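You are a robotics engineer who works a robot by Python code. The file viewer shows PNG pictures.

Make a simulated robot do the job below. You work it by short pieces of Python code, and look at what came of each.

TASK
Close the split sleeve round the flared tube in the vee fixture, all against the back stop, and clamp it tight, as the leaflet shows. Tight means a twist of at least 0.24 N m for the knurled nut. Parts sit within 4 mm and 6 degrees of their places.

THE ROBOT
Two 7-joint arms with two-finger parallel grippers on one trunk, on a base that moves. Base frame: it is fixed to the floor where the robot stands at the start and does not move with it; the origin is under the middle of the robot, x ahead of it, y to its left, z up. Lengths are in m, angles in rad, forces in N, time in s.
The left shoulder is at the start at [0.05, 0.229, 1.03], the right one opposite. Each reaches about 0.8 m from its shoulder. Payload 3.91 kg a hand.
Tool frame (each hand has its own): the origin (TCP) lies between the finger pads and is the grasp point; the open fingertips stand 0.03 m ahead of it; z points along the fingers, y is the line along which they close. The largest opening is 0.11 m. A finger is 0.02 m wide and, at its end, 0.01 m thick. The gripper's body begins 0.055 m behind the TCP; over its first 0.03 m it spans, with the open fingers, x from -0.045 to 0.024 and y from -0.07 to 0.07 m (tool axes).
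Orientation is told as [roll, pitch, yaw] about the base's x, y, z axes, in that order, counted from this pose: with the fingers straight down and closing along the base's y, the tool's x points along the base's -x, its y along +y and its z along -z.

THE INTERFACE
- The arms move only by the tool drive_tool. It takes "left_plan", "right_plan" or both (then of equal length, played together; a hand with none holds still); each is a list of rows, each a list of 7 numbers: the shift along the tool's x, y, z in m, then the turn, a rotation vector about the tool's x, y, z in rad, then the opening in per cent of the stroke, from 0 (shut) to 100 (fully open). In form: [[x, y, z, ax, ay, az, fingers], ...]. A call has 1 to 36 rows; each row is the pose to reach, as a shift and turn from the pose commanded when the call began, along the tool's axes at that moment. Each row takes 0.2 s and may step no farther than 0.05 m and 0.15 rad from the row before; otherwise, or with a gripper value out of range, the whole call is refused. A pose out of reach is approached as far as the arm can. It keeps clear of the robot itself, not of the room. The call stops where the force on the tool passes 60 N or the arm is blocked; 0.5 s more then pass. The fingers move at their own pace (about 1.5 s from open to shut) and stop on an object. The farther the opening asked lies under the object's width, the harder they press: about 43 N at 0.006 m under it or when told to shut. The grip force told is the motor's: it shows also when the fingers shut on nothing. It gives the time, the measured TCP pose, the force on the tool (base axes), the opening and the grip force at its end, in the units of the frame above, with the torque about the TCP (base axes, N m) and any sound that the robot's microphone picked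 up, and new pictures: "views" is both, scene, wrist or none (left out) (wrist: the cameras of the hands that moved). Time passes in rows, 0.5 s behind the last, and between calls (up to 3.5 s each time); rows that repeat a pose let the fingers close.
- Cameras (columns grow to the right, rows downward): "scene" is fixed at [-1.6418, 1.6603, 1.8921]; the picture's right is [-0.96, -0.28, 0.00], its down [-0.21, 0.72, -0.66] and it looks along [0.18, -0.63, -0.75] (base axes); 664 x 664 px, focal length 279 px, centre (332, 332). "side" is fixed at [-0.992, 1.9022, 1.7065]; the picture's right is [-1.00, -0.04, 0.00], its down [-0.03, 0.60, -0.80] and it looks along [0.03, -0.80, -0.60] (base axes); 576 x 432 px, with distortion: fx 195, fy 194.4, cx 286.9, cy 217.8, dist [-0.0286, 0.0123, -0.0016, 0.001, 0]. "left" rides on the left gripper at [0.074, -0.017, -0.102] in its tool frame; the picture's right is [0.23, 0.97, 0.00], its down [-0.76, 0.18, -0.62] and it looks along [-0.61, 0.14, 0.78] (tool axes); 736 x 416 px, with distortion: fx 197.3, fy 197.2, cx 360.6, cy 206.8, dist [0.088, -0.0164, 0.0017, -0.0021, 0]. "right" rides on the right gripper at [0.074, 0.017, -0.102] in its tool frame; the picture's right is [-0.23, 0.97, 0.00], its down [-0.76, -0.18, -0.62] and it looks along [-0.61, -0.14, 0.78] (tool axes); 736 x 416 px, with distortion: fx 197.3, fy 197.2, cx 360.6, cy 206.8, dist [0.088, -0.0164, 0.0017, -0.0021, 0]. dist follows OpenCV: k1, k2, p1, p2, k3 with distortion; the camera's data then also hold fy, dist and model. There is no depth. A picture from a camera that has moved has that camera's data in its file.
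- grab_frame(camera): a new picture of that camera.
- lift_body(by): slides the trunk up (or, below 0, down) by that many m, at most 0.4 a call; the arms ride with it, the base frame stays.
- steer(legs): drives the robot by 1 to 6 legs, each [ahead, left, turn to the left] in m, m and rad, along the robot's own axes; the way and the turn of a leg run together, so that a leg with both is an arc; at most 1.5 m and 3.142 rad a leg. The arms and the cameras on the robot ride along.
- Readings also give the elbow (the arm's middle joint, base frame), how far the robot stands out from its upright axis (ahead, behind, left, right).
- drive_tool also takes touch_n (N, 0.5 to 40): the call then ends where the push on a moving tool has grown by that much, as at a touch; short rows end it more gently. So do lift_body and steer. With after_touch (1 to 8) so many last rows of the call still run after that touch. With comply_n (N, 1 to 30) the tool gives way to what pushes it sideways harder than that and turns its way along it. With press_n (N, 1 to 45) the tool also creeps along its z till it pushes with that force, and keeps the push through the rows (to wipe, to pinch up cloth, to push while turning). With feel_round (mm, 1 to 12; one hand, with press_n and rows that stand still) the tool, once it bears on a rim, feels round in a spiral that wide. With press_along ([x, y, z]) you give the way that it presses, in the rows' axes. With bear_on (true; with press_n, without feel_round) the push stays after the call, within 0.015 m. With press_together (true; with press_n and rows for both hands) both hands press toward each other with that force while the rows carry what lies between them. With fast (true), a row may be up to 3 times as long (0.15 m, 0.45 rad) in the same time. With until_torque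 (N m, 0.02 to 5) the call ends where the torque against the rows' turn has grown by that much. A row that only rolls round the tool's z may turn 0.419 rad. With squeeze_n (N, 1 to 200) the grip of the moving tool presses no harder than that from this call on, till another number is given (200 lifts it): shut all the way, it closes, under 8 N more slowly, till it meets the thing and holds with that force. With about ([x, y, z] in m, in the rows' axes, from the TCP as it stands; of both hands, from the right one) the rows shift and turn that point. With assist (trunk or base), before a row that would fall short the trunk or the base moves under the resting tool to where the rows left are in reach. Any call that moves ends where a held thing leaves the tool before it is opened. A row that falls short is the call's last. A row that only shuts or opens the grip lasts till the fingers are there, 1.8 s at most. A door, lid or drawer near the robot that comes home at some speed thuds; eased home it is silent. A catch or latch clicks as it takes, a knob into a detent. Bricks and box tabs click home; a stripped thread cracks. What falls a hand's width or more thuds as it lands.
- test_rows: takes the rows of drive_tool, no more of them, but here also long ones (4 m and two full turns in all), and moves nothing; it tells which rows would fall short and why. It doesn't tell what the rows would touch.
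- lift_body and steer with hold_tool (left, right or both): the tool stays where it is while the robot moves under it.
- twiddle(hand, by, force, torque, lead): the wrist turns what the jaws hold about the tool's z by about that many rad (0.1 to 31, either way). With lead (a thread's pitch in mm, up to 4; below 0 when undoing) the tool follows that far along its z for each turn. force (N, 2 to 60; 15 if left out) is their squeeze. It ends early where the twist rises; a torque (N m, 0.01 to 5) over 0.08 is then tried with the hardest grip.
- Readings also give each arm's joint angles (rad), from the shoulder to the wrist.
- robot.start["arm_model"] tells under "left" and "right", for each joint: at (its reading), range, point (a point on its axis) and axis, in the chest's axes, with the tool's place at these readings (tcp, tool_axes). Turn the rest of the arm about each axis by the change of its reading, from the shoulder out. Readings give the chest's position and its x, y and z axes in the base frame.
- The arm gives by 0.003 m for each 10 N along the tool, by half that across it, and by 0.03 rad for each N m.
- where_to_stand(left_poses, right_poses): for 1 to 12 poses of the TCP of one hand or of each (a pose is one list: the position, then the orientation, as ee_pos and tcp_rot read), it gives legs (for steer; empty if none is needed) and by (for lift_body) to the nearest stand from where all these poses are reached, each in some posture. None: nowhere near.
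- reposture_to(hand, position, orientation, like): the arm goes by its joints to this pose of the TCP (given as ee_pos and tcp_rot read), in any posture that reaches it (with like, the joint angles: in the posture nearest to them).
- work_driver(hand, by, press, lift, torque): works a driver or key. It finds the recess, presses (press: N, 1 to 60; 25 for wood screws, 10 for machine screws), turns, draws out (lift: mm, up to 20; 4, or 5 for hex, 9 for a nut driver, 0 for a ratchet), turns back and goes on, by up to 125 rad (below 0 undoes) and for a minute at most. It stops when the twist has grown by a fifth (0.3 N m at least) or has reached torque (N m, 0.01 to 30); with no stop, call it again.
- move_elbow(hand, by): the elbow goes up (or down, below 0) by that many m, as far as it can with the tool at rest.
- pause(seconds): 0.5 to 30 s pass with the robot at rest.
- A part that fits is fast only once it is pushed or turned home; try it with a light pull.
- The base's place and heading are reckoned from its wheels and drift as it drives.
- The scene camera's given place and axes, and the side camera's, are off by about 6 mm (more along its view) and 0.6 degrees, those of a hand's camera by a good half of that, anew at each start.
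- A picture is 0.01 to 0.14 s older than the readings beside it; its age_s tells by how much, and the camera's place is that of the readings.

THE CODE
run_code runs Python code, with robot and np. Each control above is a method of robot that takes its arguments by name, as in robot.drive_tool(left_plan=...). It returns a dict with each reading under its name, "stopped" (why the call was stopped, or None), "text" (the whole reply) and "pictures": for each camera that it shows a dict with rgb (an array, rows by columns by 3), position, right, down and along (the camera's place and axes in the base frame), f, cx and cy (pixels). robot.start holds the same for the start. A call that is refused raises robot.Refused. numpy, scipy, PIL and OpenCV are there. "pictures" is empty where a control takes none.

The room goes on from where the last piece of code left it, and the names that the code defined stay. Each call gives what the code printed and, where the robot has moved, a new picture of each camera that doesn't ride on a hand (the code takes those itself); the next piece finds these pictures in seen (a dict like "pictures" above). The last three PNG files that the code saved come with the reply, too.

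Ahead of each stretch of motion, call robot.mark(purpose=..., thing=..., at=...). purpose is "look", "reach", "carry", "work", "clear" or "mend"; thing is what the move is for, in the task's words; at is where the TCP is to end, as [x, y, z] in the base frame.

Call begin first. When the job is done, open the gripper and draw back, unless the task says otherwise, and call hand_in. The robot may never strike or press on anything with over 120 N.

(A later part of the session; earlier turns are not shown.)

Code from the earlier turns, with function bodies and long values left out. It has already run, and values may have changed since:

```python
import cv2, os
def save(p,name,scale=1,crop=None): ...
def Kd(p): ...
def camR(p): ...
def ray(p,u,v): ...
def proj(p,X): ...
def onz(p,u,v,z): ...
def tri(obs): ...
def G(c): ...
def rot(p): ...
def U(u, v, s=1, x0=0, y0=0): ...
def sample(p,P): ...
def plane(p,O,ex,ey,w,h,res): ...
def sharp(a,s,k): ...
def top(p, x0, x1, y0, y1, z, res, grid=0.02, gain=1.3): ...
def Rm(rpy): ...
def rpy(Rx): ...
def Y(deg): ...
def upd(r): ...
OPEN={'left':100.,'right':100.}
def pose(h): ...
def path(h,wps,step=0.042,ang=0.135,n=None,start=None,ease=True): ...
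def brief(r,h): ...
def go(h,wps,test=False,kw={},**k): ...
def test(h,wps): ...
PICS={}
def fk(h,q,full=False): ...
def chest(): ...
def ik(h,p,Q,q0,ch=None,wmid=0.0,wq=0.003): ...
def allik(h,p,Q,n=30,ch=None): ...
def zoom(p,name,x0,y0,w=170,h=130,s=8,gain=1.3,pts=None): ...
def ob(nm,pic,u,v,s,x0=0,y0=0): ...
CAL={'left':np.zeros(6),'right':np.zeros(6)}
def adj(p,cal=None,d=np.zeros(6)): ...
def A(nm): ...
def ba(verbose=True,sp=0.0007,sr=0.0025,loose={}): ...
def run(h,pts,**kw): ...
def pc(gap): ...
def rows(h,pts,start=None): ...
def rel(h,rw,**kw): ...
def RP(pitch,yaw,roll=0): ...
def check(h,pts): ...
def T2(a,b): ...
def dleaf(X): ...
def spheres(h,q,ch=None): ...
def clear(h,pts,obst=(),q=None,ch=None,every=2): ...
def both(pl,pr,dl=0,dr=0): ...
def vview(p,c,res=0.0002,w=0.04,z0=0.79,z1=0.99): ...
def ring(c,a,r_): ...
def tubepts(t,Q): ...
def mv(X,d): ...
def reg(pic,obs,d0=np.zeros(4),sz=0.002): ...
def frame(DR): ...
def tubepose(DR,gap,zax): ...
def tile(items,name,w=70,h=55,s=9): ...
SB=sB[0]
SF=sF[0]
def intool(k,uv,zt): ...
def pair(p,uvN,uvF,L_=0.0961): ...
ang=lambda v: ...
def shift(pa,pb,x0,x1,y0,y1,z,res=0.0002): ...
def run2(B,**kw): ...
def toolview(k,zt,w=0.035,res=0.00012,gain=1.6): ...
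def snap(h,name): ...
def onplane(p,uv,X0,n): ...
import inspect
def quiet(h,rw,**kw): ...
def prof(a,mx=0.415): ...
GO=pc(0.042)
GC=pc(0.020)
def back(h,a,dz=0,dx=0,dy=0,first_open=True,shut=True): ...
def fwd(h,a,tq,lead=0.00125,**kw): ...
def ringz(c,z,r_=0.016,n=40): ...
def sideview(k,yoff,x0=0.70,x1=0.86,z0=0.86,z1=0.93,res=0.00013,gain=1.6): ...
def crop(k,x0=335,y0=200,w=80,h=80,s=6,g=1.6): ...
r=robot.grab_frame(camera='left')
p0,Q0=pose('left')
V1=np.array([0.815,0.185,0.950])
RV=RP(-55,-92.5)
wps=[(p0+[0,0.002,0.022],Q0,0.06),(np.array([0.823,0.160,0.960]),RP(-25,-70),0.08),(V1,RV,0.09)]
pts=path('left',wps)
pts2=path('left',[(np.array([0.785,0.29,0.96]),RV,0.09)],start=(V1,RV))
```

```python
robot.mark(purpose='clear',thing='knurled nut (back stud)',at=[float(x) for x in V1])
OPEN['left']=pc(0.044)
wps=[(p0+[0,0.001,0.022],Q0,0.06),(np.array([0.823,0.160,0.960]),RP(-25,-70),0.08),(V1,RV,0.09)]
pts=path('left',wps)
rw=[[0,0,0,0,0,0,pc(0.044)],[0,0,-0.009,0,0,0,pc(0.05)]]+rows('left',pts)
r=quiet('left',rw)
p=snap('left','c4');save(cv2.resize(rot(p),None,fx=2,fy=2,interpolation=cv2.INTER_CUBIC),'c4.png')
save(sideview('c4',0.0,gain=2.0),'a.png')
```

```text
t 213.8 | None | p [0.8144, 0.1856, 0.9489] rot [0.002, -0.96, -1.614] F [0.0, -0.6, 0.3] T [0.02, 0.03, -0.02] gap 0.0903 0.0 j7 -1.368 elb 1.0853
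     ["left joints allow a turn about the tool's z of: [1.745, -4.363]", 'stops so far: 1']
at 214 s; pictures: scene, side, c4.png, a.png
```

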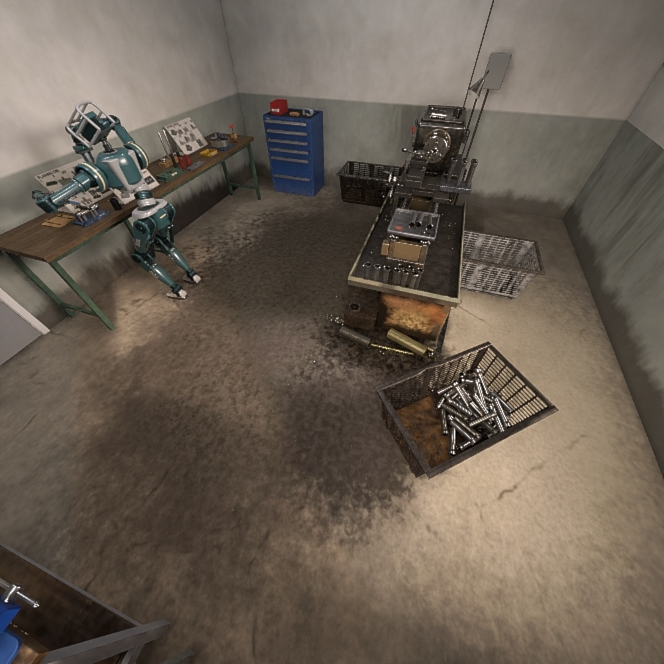

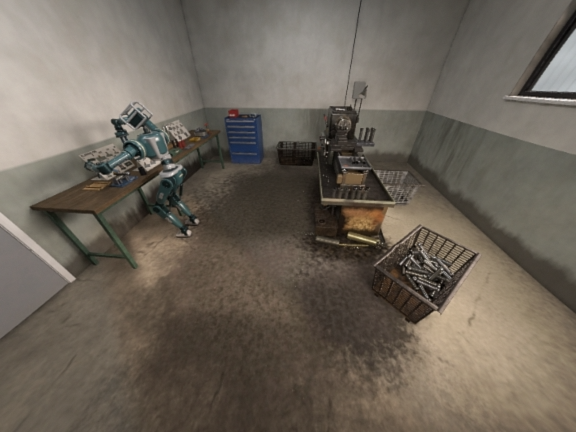

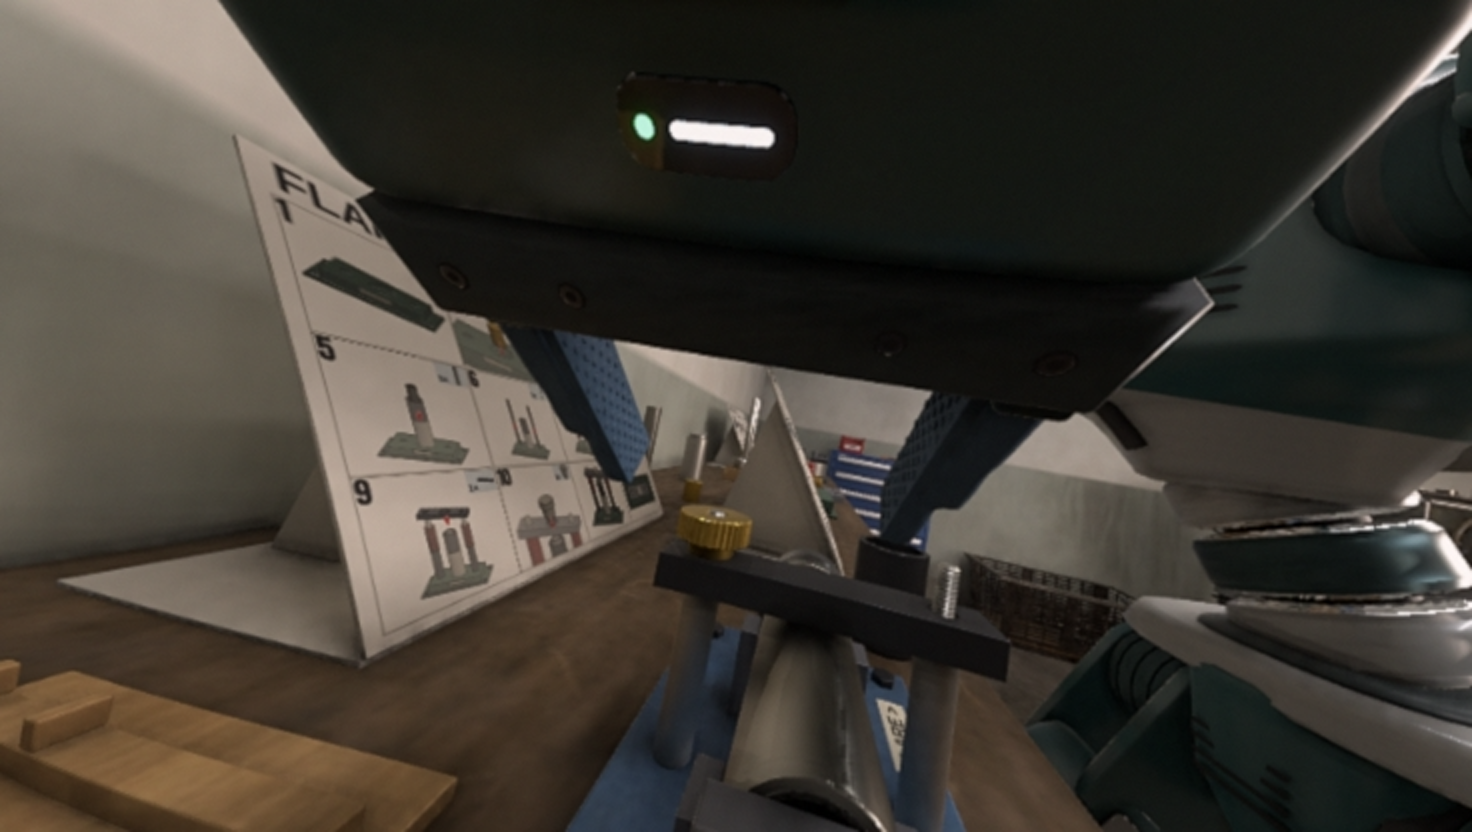

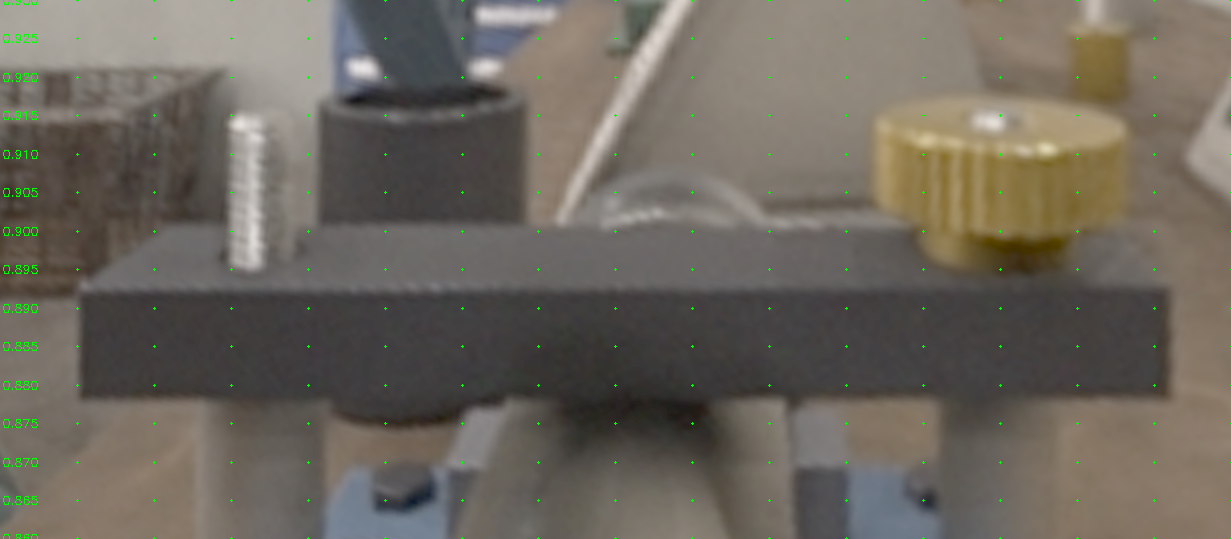

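```python
q=snap('right','c4r')
def mk(k,x0,y0,g):
    p=A(k);t,Q=PICS[k]['tcp'];P=[]
    for sy in(-1,1):
        for x in np.linspace(-0.01,0.01,9): P.append([x,sy*g/2,0.03])
        for z in np.linspace(-0.02,0.03,21): P.append([0.01,sy*g/2,z])
    P=np.array(P);return t+P@Q.T
def rg(k,c,zt,r_=0.016):
    t,Q=PICS[k]['tcp'];return t+ringz(c,zt,r_)@Q.T
zoom(A('c3'),'a.png',325,185,100,90,11,1.8,pts=np.r_[mk('c3',0,0,0.0312),rg('c3',[0,0],0.018)])
zoom(A('c4r'),'b.png',325,185,100,90,11,1.8,pts=np.r_[mk('c4r',0,0,0.0312),rg('c4r',[0,0],0.0165)])
print(CAL)
```

```text
{'left': array([-0.003 ,  0.0023, -0.0014,  0.001 ,  0.0051,  0.0025]), 'right': array([ 0.001 ,  0.    , -0.0044, -0.    , -0.    , -0.    ])}
at 214 s; pictures: a.png, b.png
```

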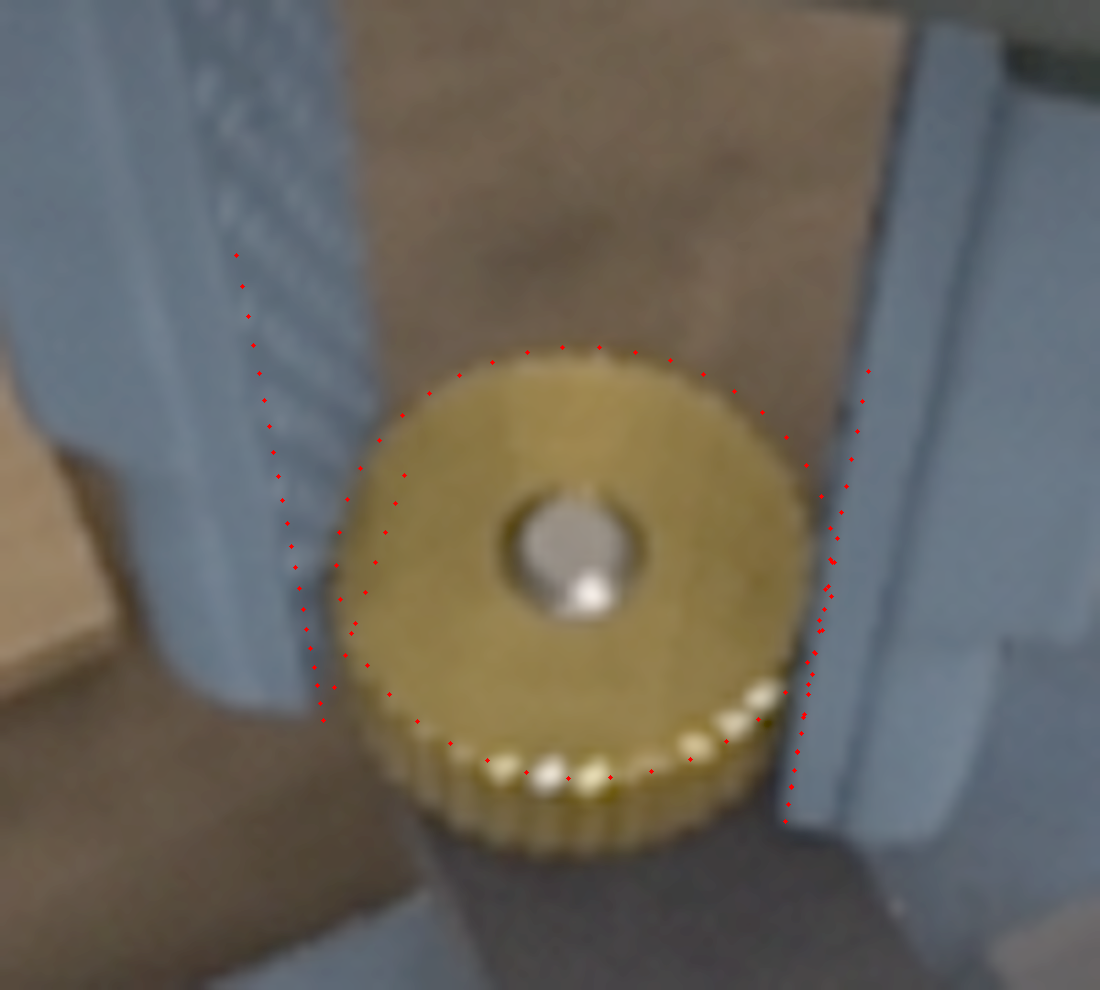

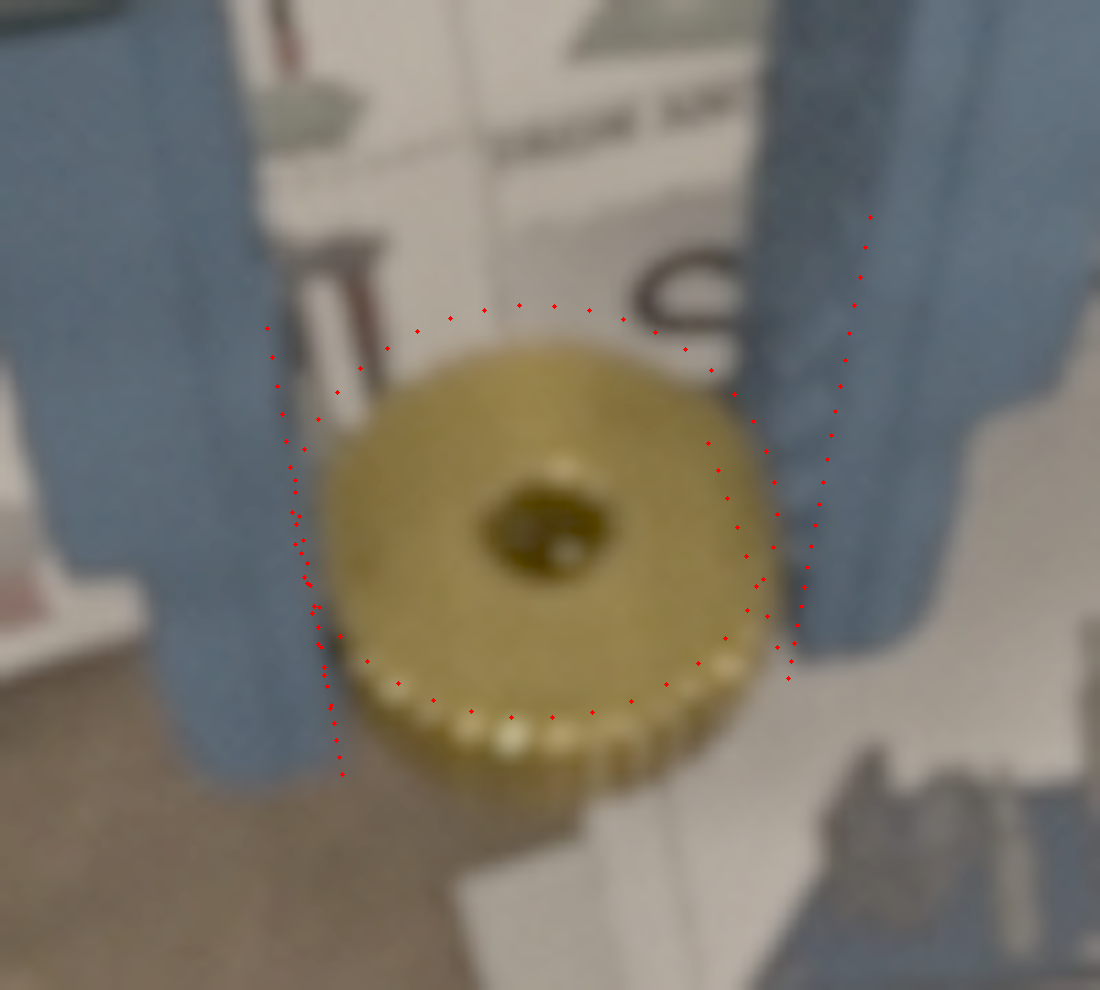

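```python
W2=np.array([0.76,0.27,0.96])
SFr=np.array([0.7330,0.1396])
RN=Y(0);NO=np.array([0.002,0,0])
H=np.r_[SFr,0.963]-RN@NO;print(H)
pl=path('left',[(W2,RV,0.09)])
pr=path('right',[(np.array([0.772,0.03,1.07]),Y(-3),None),(H+[0.002,-0.012,0.035],RN,None),(H,RN,None)])
print(len(pl),len(pr),clear('right',pr))
check('left',pl);check('right',pr)
```

```text
[0.735  0.1396 0.963 ]
right end q [ 1.95 -0.4  -1.84  1.4  -1.13  1.24 -1.46] err 0.0 elbow [ 0.75  -0.148  1.241] {'leaf': (0.068, 'f', 0)}
3 10 [ 1.9536 -0.3985 -1.8377  1.4025 -1.1303  1.2436 -1.4551]
3 rows: every row is in reach
10 rows: every row is in reach
at 214 s; pictures: scene, side
```

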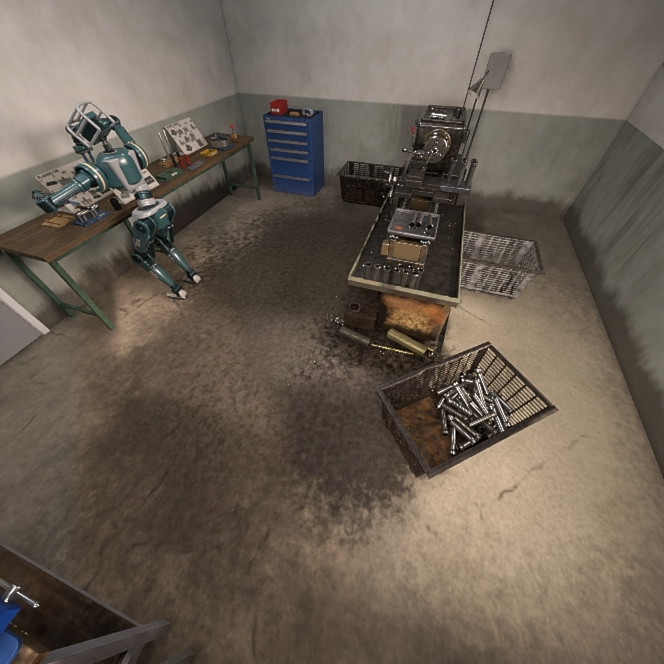

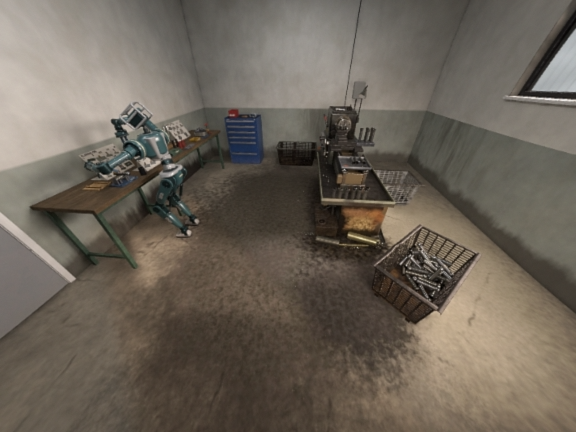

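```python
robot.mark(purpose='carry',thing='knurled nut (front stud)',at=[float(x) for x in H])
pl=path('left',[(W2,RV,0.09)],step=0.025)
pr=path('right',[(np.array([0.772,0.03,1.07]),Y(-3),None),(H+[0.002,-0.012,0.035],RN,None),(H,RN,None)],step=0.036)
r=run2(both(pl,pr,0,0))
p=snap('left','d0');q=snap('right','d0r')
save(np.vstack([rot(p),rot(q)]),'a.png')
save(sideview('d0',0.0,x0=0.69,x1=0.85,z0=0.87,z1=0.97,gain=1.8),'b.png')
zoom(A('d0r'),'c.png',325,185,100,100,10,1.8,pts=np.r_[ringz(SFr,0.897,0.004,16),ringz(SFr,0.9145,0.004,16),rg('d0r',[0.002,0],0.0165)])
```

```text
t 216.5 stopped: None
  left ee_pos [0.7582, 0.2695, 0.9609]
  left tcp_rot [0.005, -0.958, -1.613]
  left contact_force [0.6, -0.1, -0.9]
  left torque [-0.02, 0.0, 0.0]
  left finger_gap 0.0903
  left grip_force 0.1
  left joint angles [0.641, 1.676, -0.946, 1.916, 2.567, -1.211, -1.712]
  left elbow [0.4849, 0.4834, 1.1643]
  chest [0.4394, -0.0591, 1.1417]
   ["left joints allow a turn about the tool's z of: [1.222, -4.712]", "right joints allow a turn about the tool's z of: [4.363, -1.571]", 'stops so far: 1']
t 216.5 stopped: None
  right ee_pos [0.7366, 0.1405, 0.963]
  right tcp_rot [-0.001, -0.002, -0.002]
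  right contact_force [0.2, -0.1, -0.4]
  right torque [0.01, 0.0, -0.02]
  right finger_gap 0.0302
  right grip_force 43.1
  right joint angles [1.948, -0.398, -1.836, 1.396, -1.138, 1.25, -1.456]
  right elbow [0.7516, -0.1508, 1.2391]
  chest [0.4394, -0.0591, 1.1417]
   ["left joints allow a turn about the tool's z of: [1.222, -4.712]", "right joints allow a turn about the tool's z of: [4.363, -1.571]", 'stops so far: 1']
at 216 s; pictures: scene, side, a.png, b.png, c.png
```

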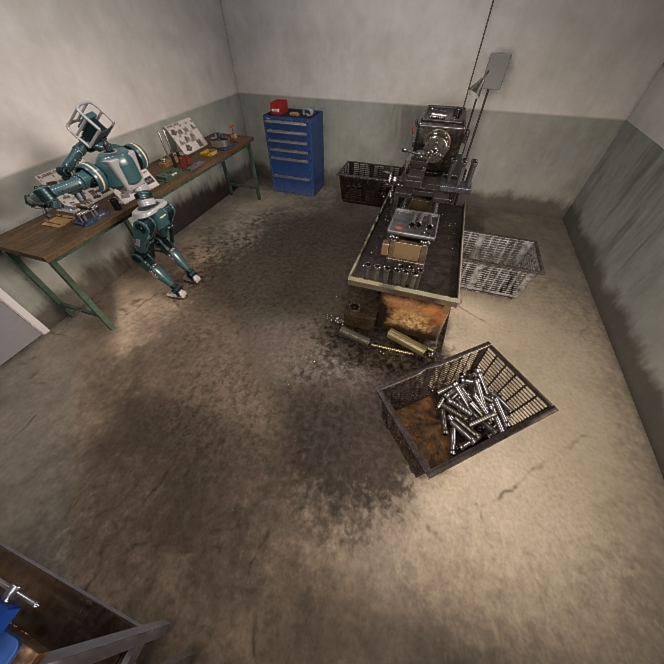

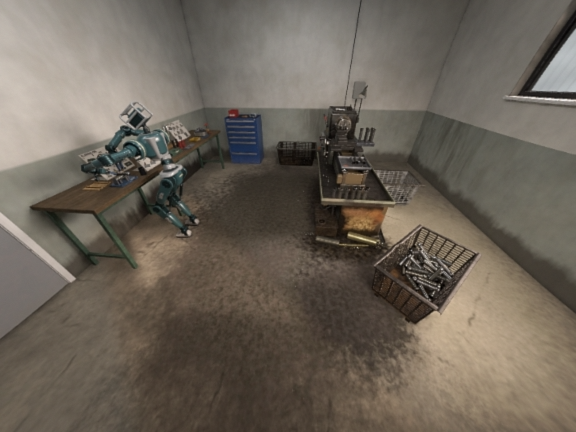

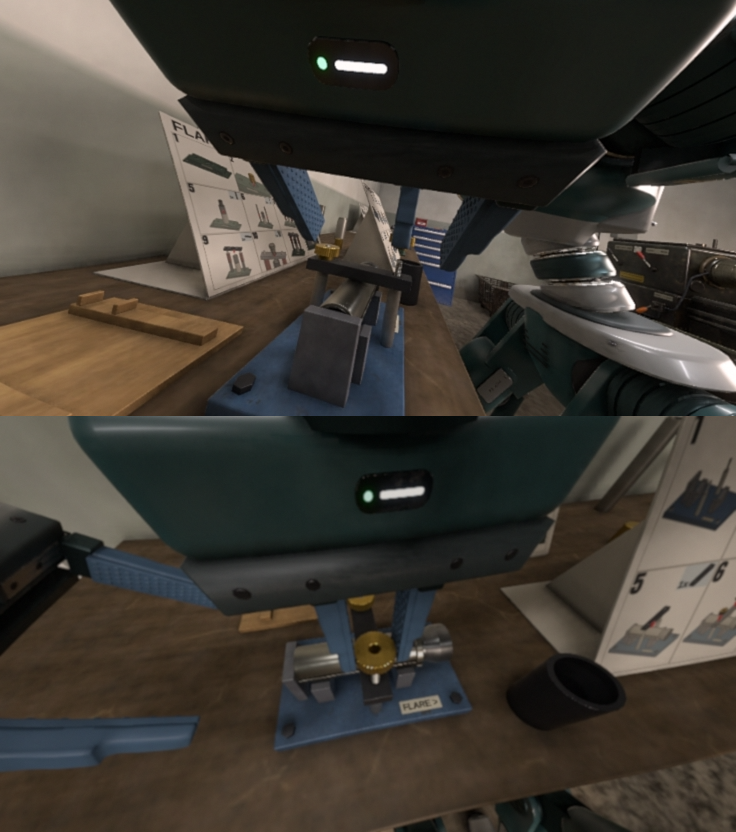

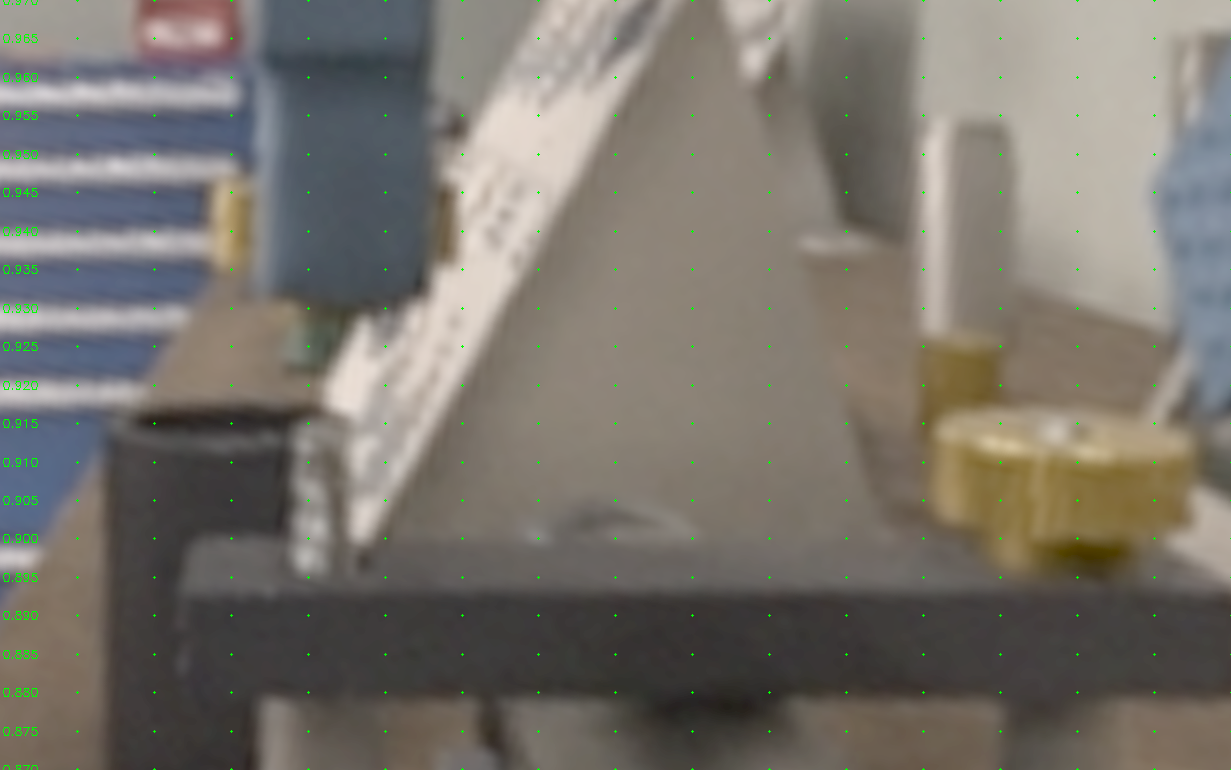

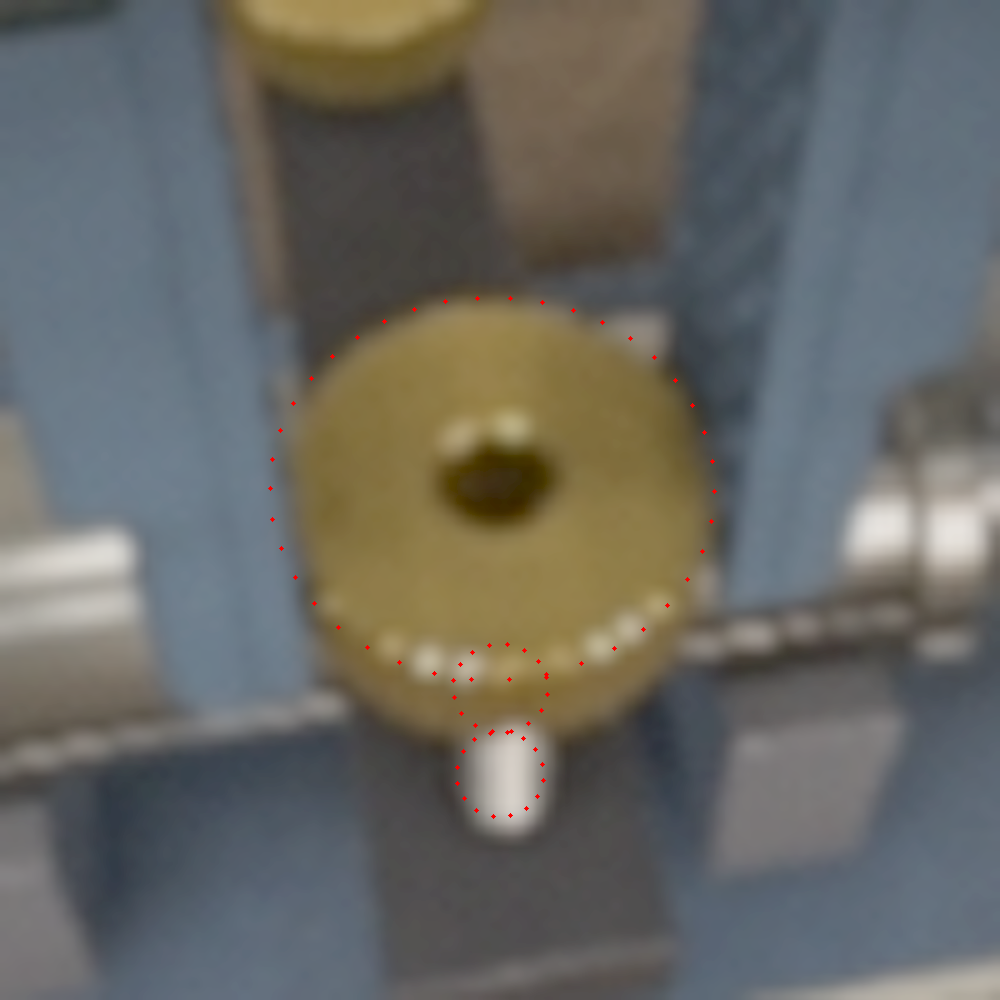

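```python
t,Q=PICS['d0r']['tcp'];print(t,pose('right')[0])
print('nut',intool('d0r',U(497,472,10,325,185),0.0168))
for zt in (0.065,0.066,0.067):
    print('stud near edge',intool('d0r',U(505,838,10,325,185),zt),'L',intool('d0r',U(457,785,10,325,185),zt),'R',intool('d0r',U(553,785,10,325,185),zt))
rw=[[0,0,0.0,0,0,4.2*t_,GC] for t_ in prof(4.2)]
print(robot.test_rows(right_plan=[[0.0015,0,0.028+0.001*i/11,0,0,a[5],GC] for i,a in enumerate(rw)])['text'])
```

```text
[0.7362 0.1399 0.9629] [0.7366 0.1405 0.963 ]
nut [ 0.0017 -0.0005  0.0168]
stud near edge [0.0096 0.0007 0.065 ] L [0.0038 0.0038 0.065 ] R [ 0.0058 -0.0046  0.065 ]
stud near edge [0.0092 0.0006 0.066 ] L [0.0034 0.0038 0.066 ] R [ 0.0054 -0.0047  0.066 ]
stud near edge [0.0088 0.0006 0.067 ] L [0.003  0.0037 0.067 ] R [ 0.005  -0.0048  0.067 ]
every row is in reach
at 216 s; pictures: scene, side
```

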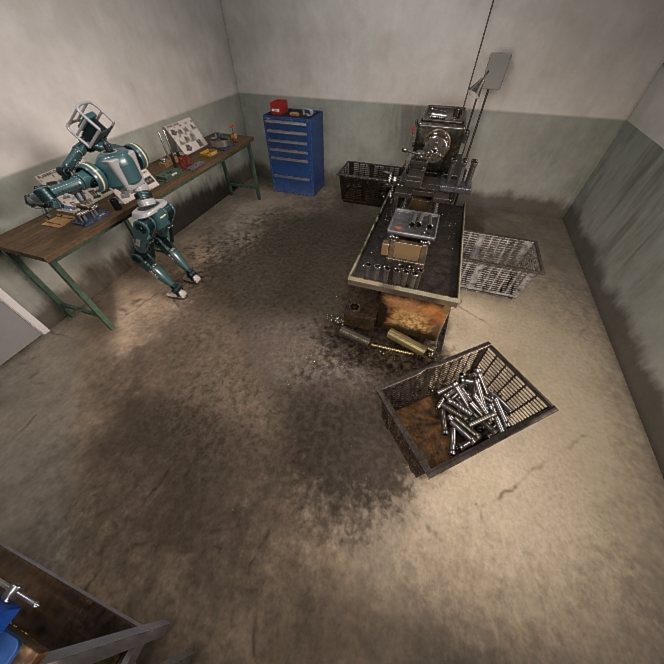

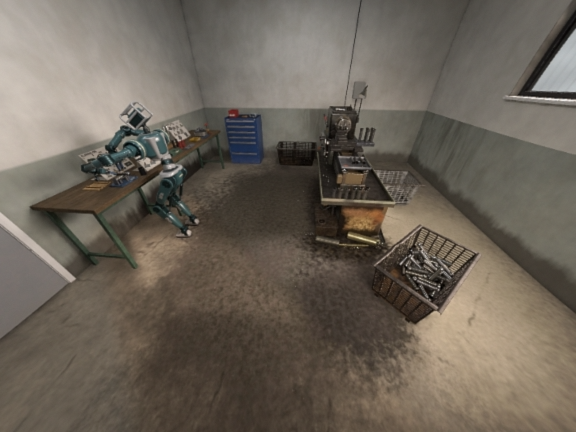

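```python
robot.mark(purpose='carry',thing='knurled nut (front stud)',at=[0.7345,0.140,0.936])
zs=[0.005,0.009,0.012,0.0145,0.017,0.0195,0.022,0.0245,0.0265,0.0285,0.030]
rw=[[0.0016*min(1,(i+1)/1.5),0,z,0,0,0,GC] for i,z in enumerate(zs)]
r=quiet('right',rw,touch_n=3)
p=snap('left','d1');q=snap('right','d1r')
save(sideview('d1',0.0,x0=0.69,x1=0.85,z0=0.87,z1=0.97,gain=1.8),'b.png')
zoom(A('d1r'),'c.png',325,185,100,100,10,1.8)
```

```text
t 219.3 | stopped in row 11 (right hand): the force on the tool changed by as much as was asked; the commanded pose now lies on the row's line, as far along as the tool got | p [0.734, 0.1402, 0.9354] rot [-0.001, -0.002, -0.002] F [-0.3, 0.1, 0.3] T [0.01, 0.02, 0.02] gap 0.0302 43.1 j7 -1.431 elb 1.2206
     ["right joints allow a turn about the tool's z of: [4.363, -1.571]", 'stops so far: 1', "stopped in row 11 (right hand): the force on the tool changed by as much as was asked; the commanded pose now lies on the row's line, as far along as the tool got"]
at 219 s; pictures: scene, side, b.png, c.png
```

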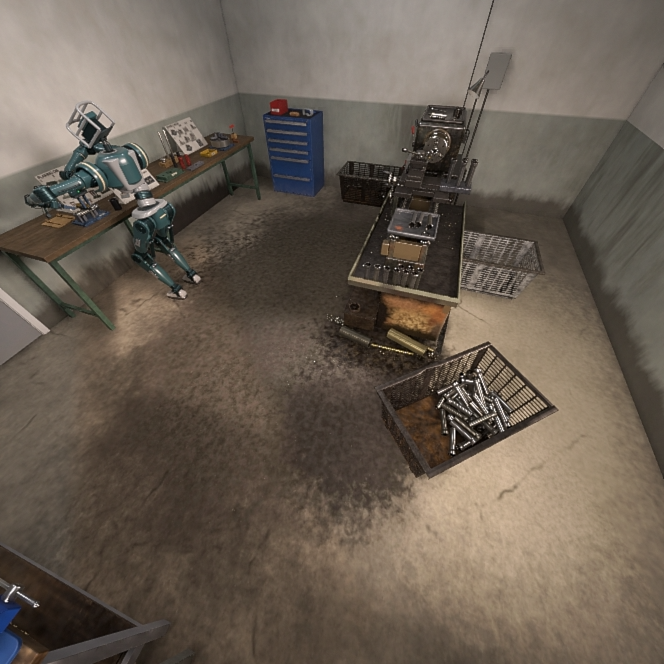

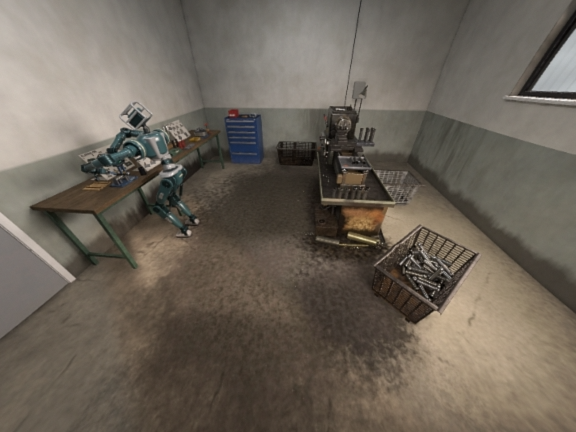

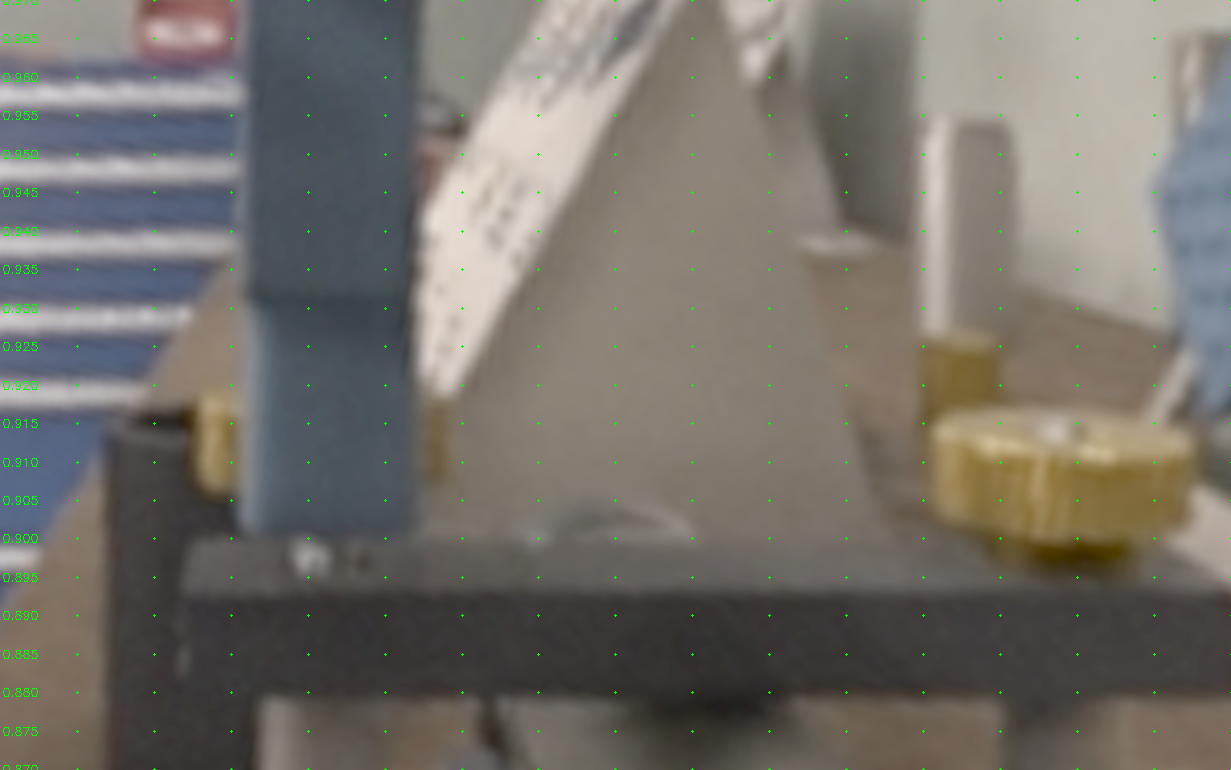

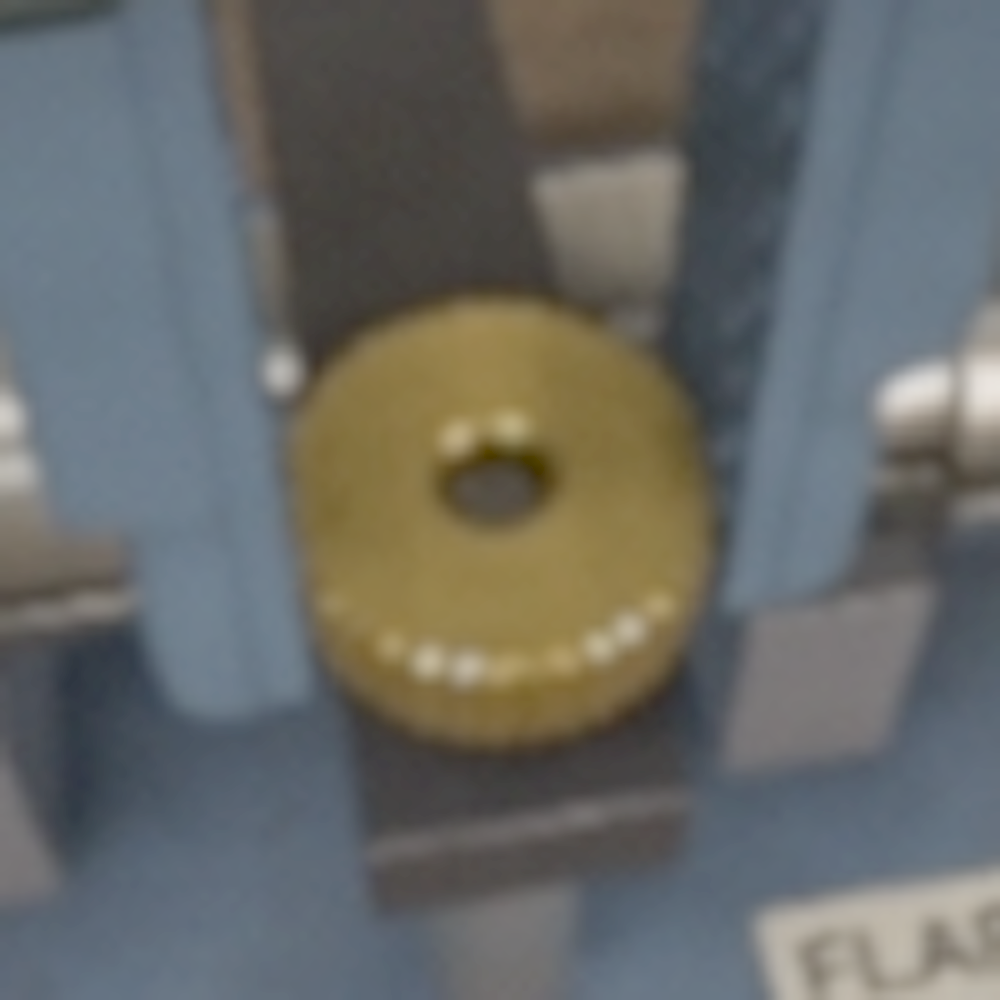

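```python
robot.mark(purpose='work',thing='knurled nut (front stud)',at=[0.7325,0.140,0.931])
c=np.array([0.0019,0.0]);a1=4.15
def Rz2(a): return np.array([[np.cos(a),-np.sin(a)],[np.sin(a),np.cos(a)]])
ts=prof(a1,0.36)
rw=[[*(c-Rz2(a1*t_)@c),0.00125*a1*t_/2/np.pi,0,0,a1*t_,GC] for t_ in ts]
print(robot.test_rows(right_plan=[[float(x) for x in a] for a in rw])['text'])
r=quiet('right',rw,press_n=4,until_torque=0.2)
p=snap('left','d2');q=snap('right','d2r')
save(sideview('d2',0.0,x0=0.69,x1=0.85,z0=0.87,z1=0.97,gain=1.8),'b.png')
zoom(A('d2r'),'c.png',325,185,100,100,10,1.8,pts=rg('d2r',[0.002,0],0.0165))
print(r['right_joint angles'],r['right_elbow'])
```

```text
every row is in reach
t 222.4 | None | p [0.7312, 0.1406, 0.9347] rot [0.0, 0.0, 2.129] F [0.7, 1.9, 2.7] T [-0.01, 0.02, -0.01] gap 0.0302 42.7 j7 2.712 elb 1.2319
     ["right joints allow a turn about the tool's z of: [0.175, -5.76]", 'stops so far: 1']
[1.918, -0.429, -1.901, 1.4, -1.148, 1.183, 2.712] [0.7511, -0.142, 1.2319]
at 222 s; pictures: scene, side, b.png, c.png
```

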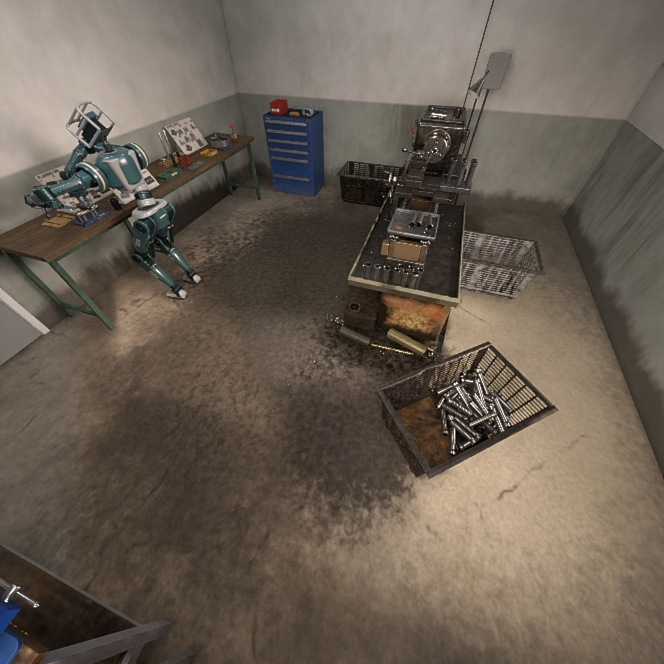

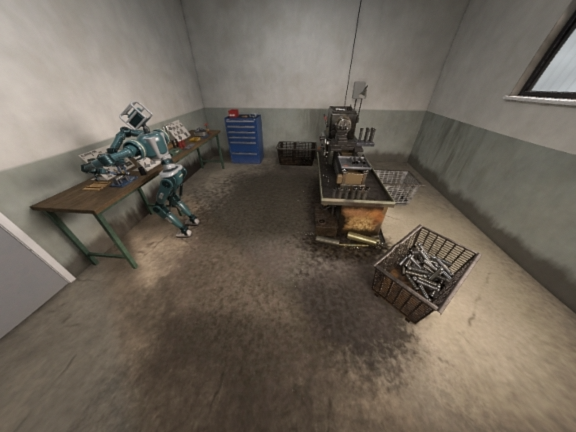

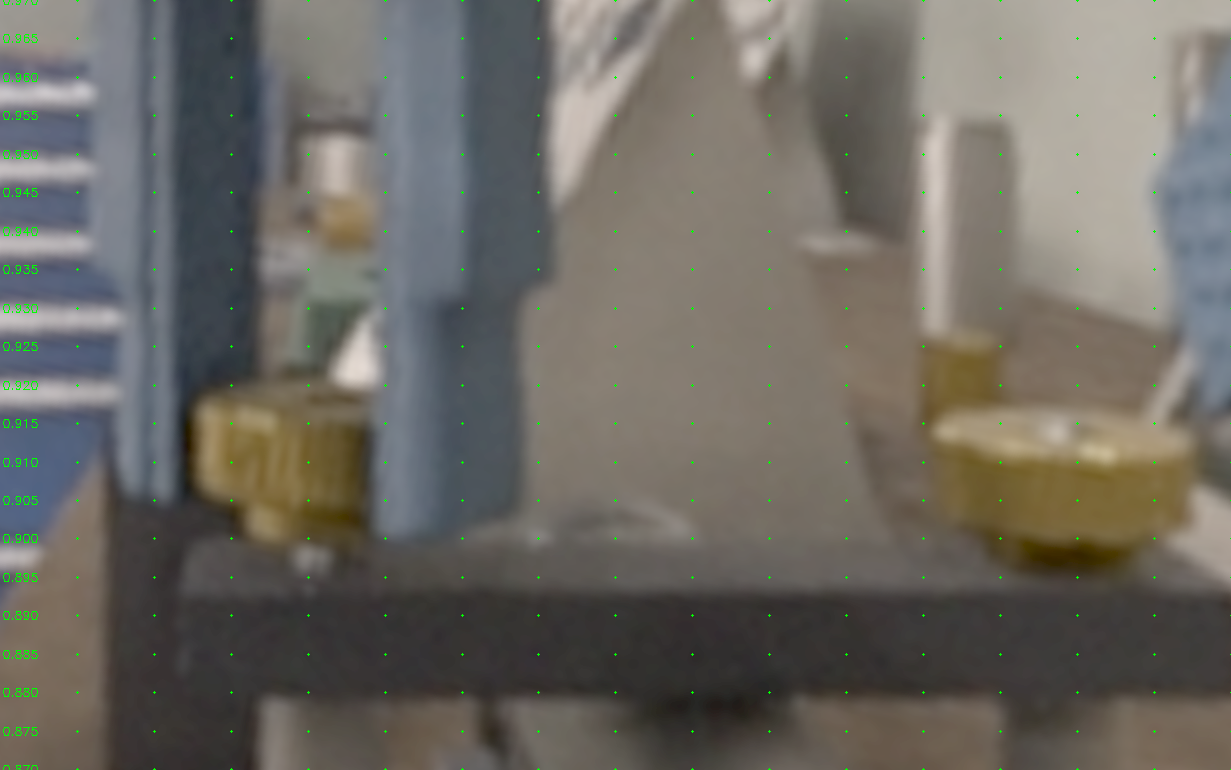

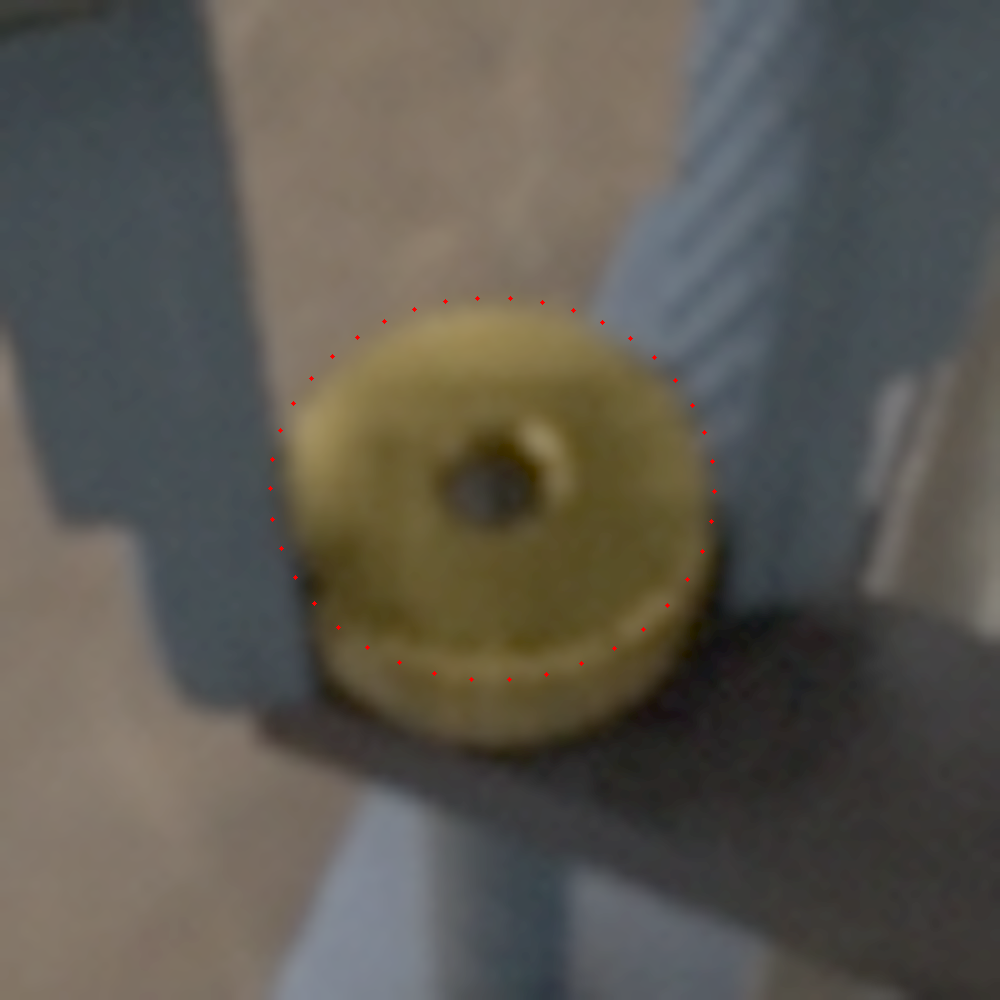

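```python
print(robot.test_rows(right_plan=[[0.0019*t_,0,0,0,0,float(-5.3*t_),GO] for t_ in prof(5.3)])['text'])
tot=a1
for i in range(3):
    r=back('right',5.3,dx=0.0019 if i==0 else 0,dz=-0.0003 if i==0 else -0.0007)
    if r['stopped']: break
    r=fwd('right',5.3,0.12)
    if r['stopped']: break
    tot+=5.3
p=snap('left','d3');q=snap('right','d3r')
save(sideview('d3',0.0,x0=0.69,x1=0.85,z0=0.87,z1=0.97,gain=1.8),'b.png')
zoom(A('d3r'),'c.png',325,185,100,100,10,1.8,pts=rg('d3r',[0.0,0],0.018))
print(tot,r['right_joint angles'],r['right_elbow'])
```

```text
every row is in reach
t 226.9 | None | p [0.7334, 0.1394, 0.9335] rot [0.002, 0.001, 1.15] F [0.5, 0.4, 0.2] T [-0.02, -0.02, 0.01] gap 0.0302 42.6 j7 -2.524 elb 1.1561
     ["right joints allow a turn about the tool's z of: [5.585, -0.349]", 'stops so far: 1']
t 230.1 | None | p [0.7325, 0.1399, 0.9335] rot [0.001, 0.003, 2.131] F [-0.2, -0.4, -0.1] T [0.01, -0.02, 0.04] gap 0.0302 42.9 j7 2.738 elb 1.2109
     ["right joints allow a turn about the tool's z of: [0.175, -5.76]", 'stops so far: 1']
t 234.2 | None | p [0.733, 0.1392, 0.9334] rot [-0.002, -0.004, 1.153] F [-0.2, 0.6, 0.0] T [0.02, 0.03, 0.05] gap 0.0309 42.7 j7 -2.522 elb 1.1533
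     ["right joints allow a turn about the tool's z of: [5.585, -0.349]", 'stops so far: 1']
t 237.4 | None | p [0.733, 0.1402, 0.9313] rot [-0.001, 0.003, 2.133] F [-0.1, -0.1, 0.4] T [0.07, -0.05, 0.03] gap 0.0308 42.9 j7 2.742 elb 1.2071
     ["right joints allow a turn about the tool's z of: [0.175, -5.76]", 'stops so far: 1']
t 241.6 | None | p [0.7327, 0.14, 0.9317] rot [-0.004, -0.001, 1.153] F [0.1, 0.6, 0.0] T [0.02, -0.01, 0.02] gap 0.0311 42.7 j7 -2.522 elb 1.1519
     ["right joints allow a turn about the tool's z of: [5.585, -0.349]", 'stops so far: 1']
t 244.8 | None | p [0.7326, 0.1392, 0.9331] rot [-0.003, -0.002, 2.132] F [1.9, 0.9, -0.2] T [0.01, 0.02, 0.01] gap 0.0311 43.4 j7 2.744 elb 1.2017
     ["right joints allow a turn about the tool's z of: [0.175, -5.76]", 'stops so far: 1']
20.05 [1.819, -0.394, -1.827, 1.408, -1.278, 1.269, 2.744] [0.7601, -0.1504, 1.2017]
at 245 s; pictures: scene, side, b.png, c.png
```

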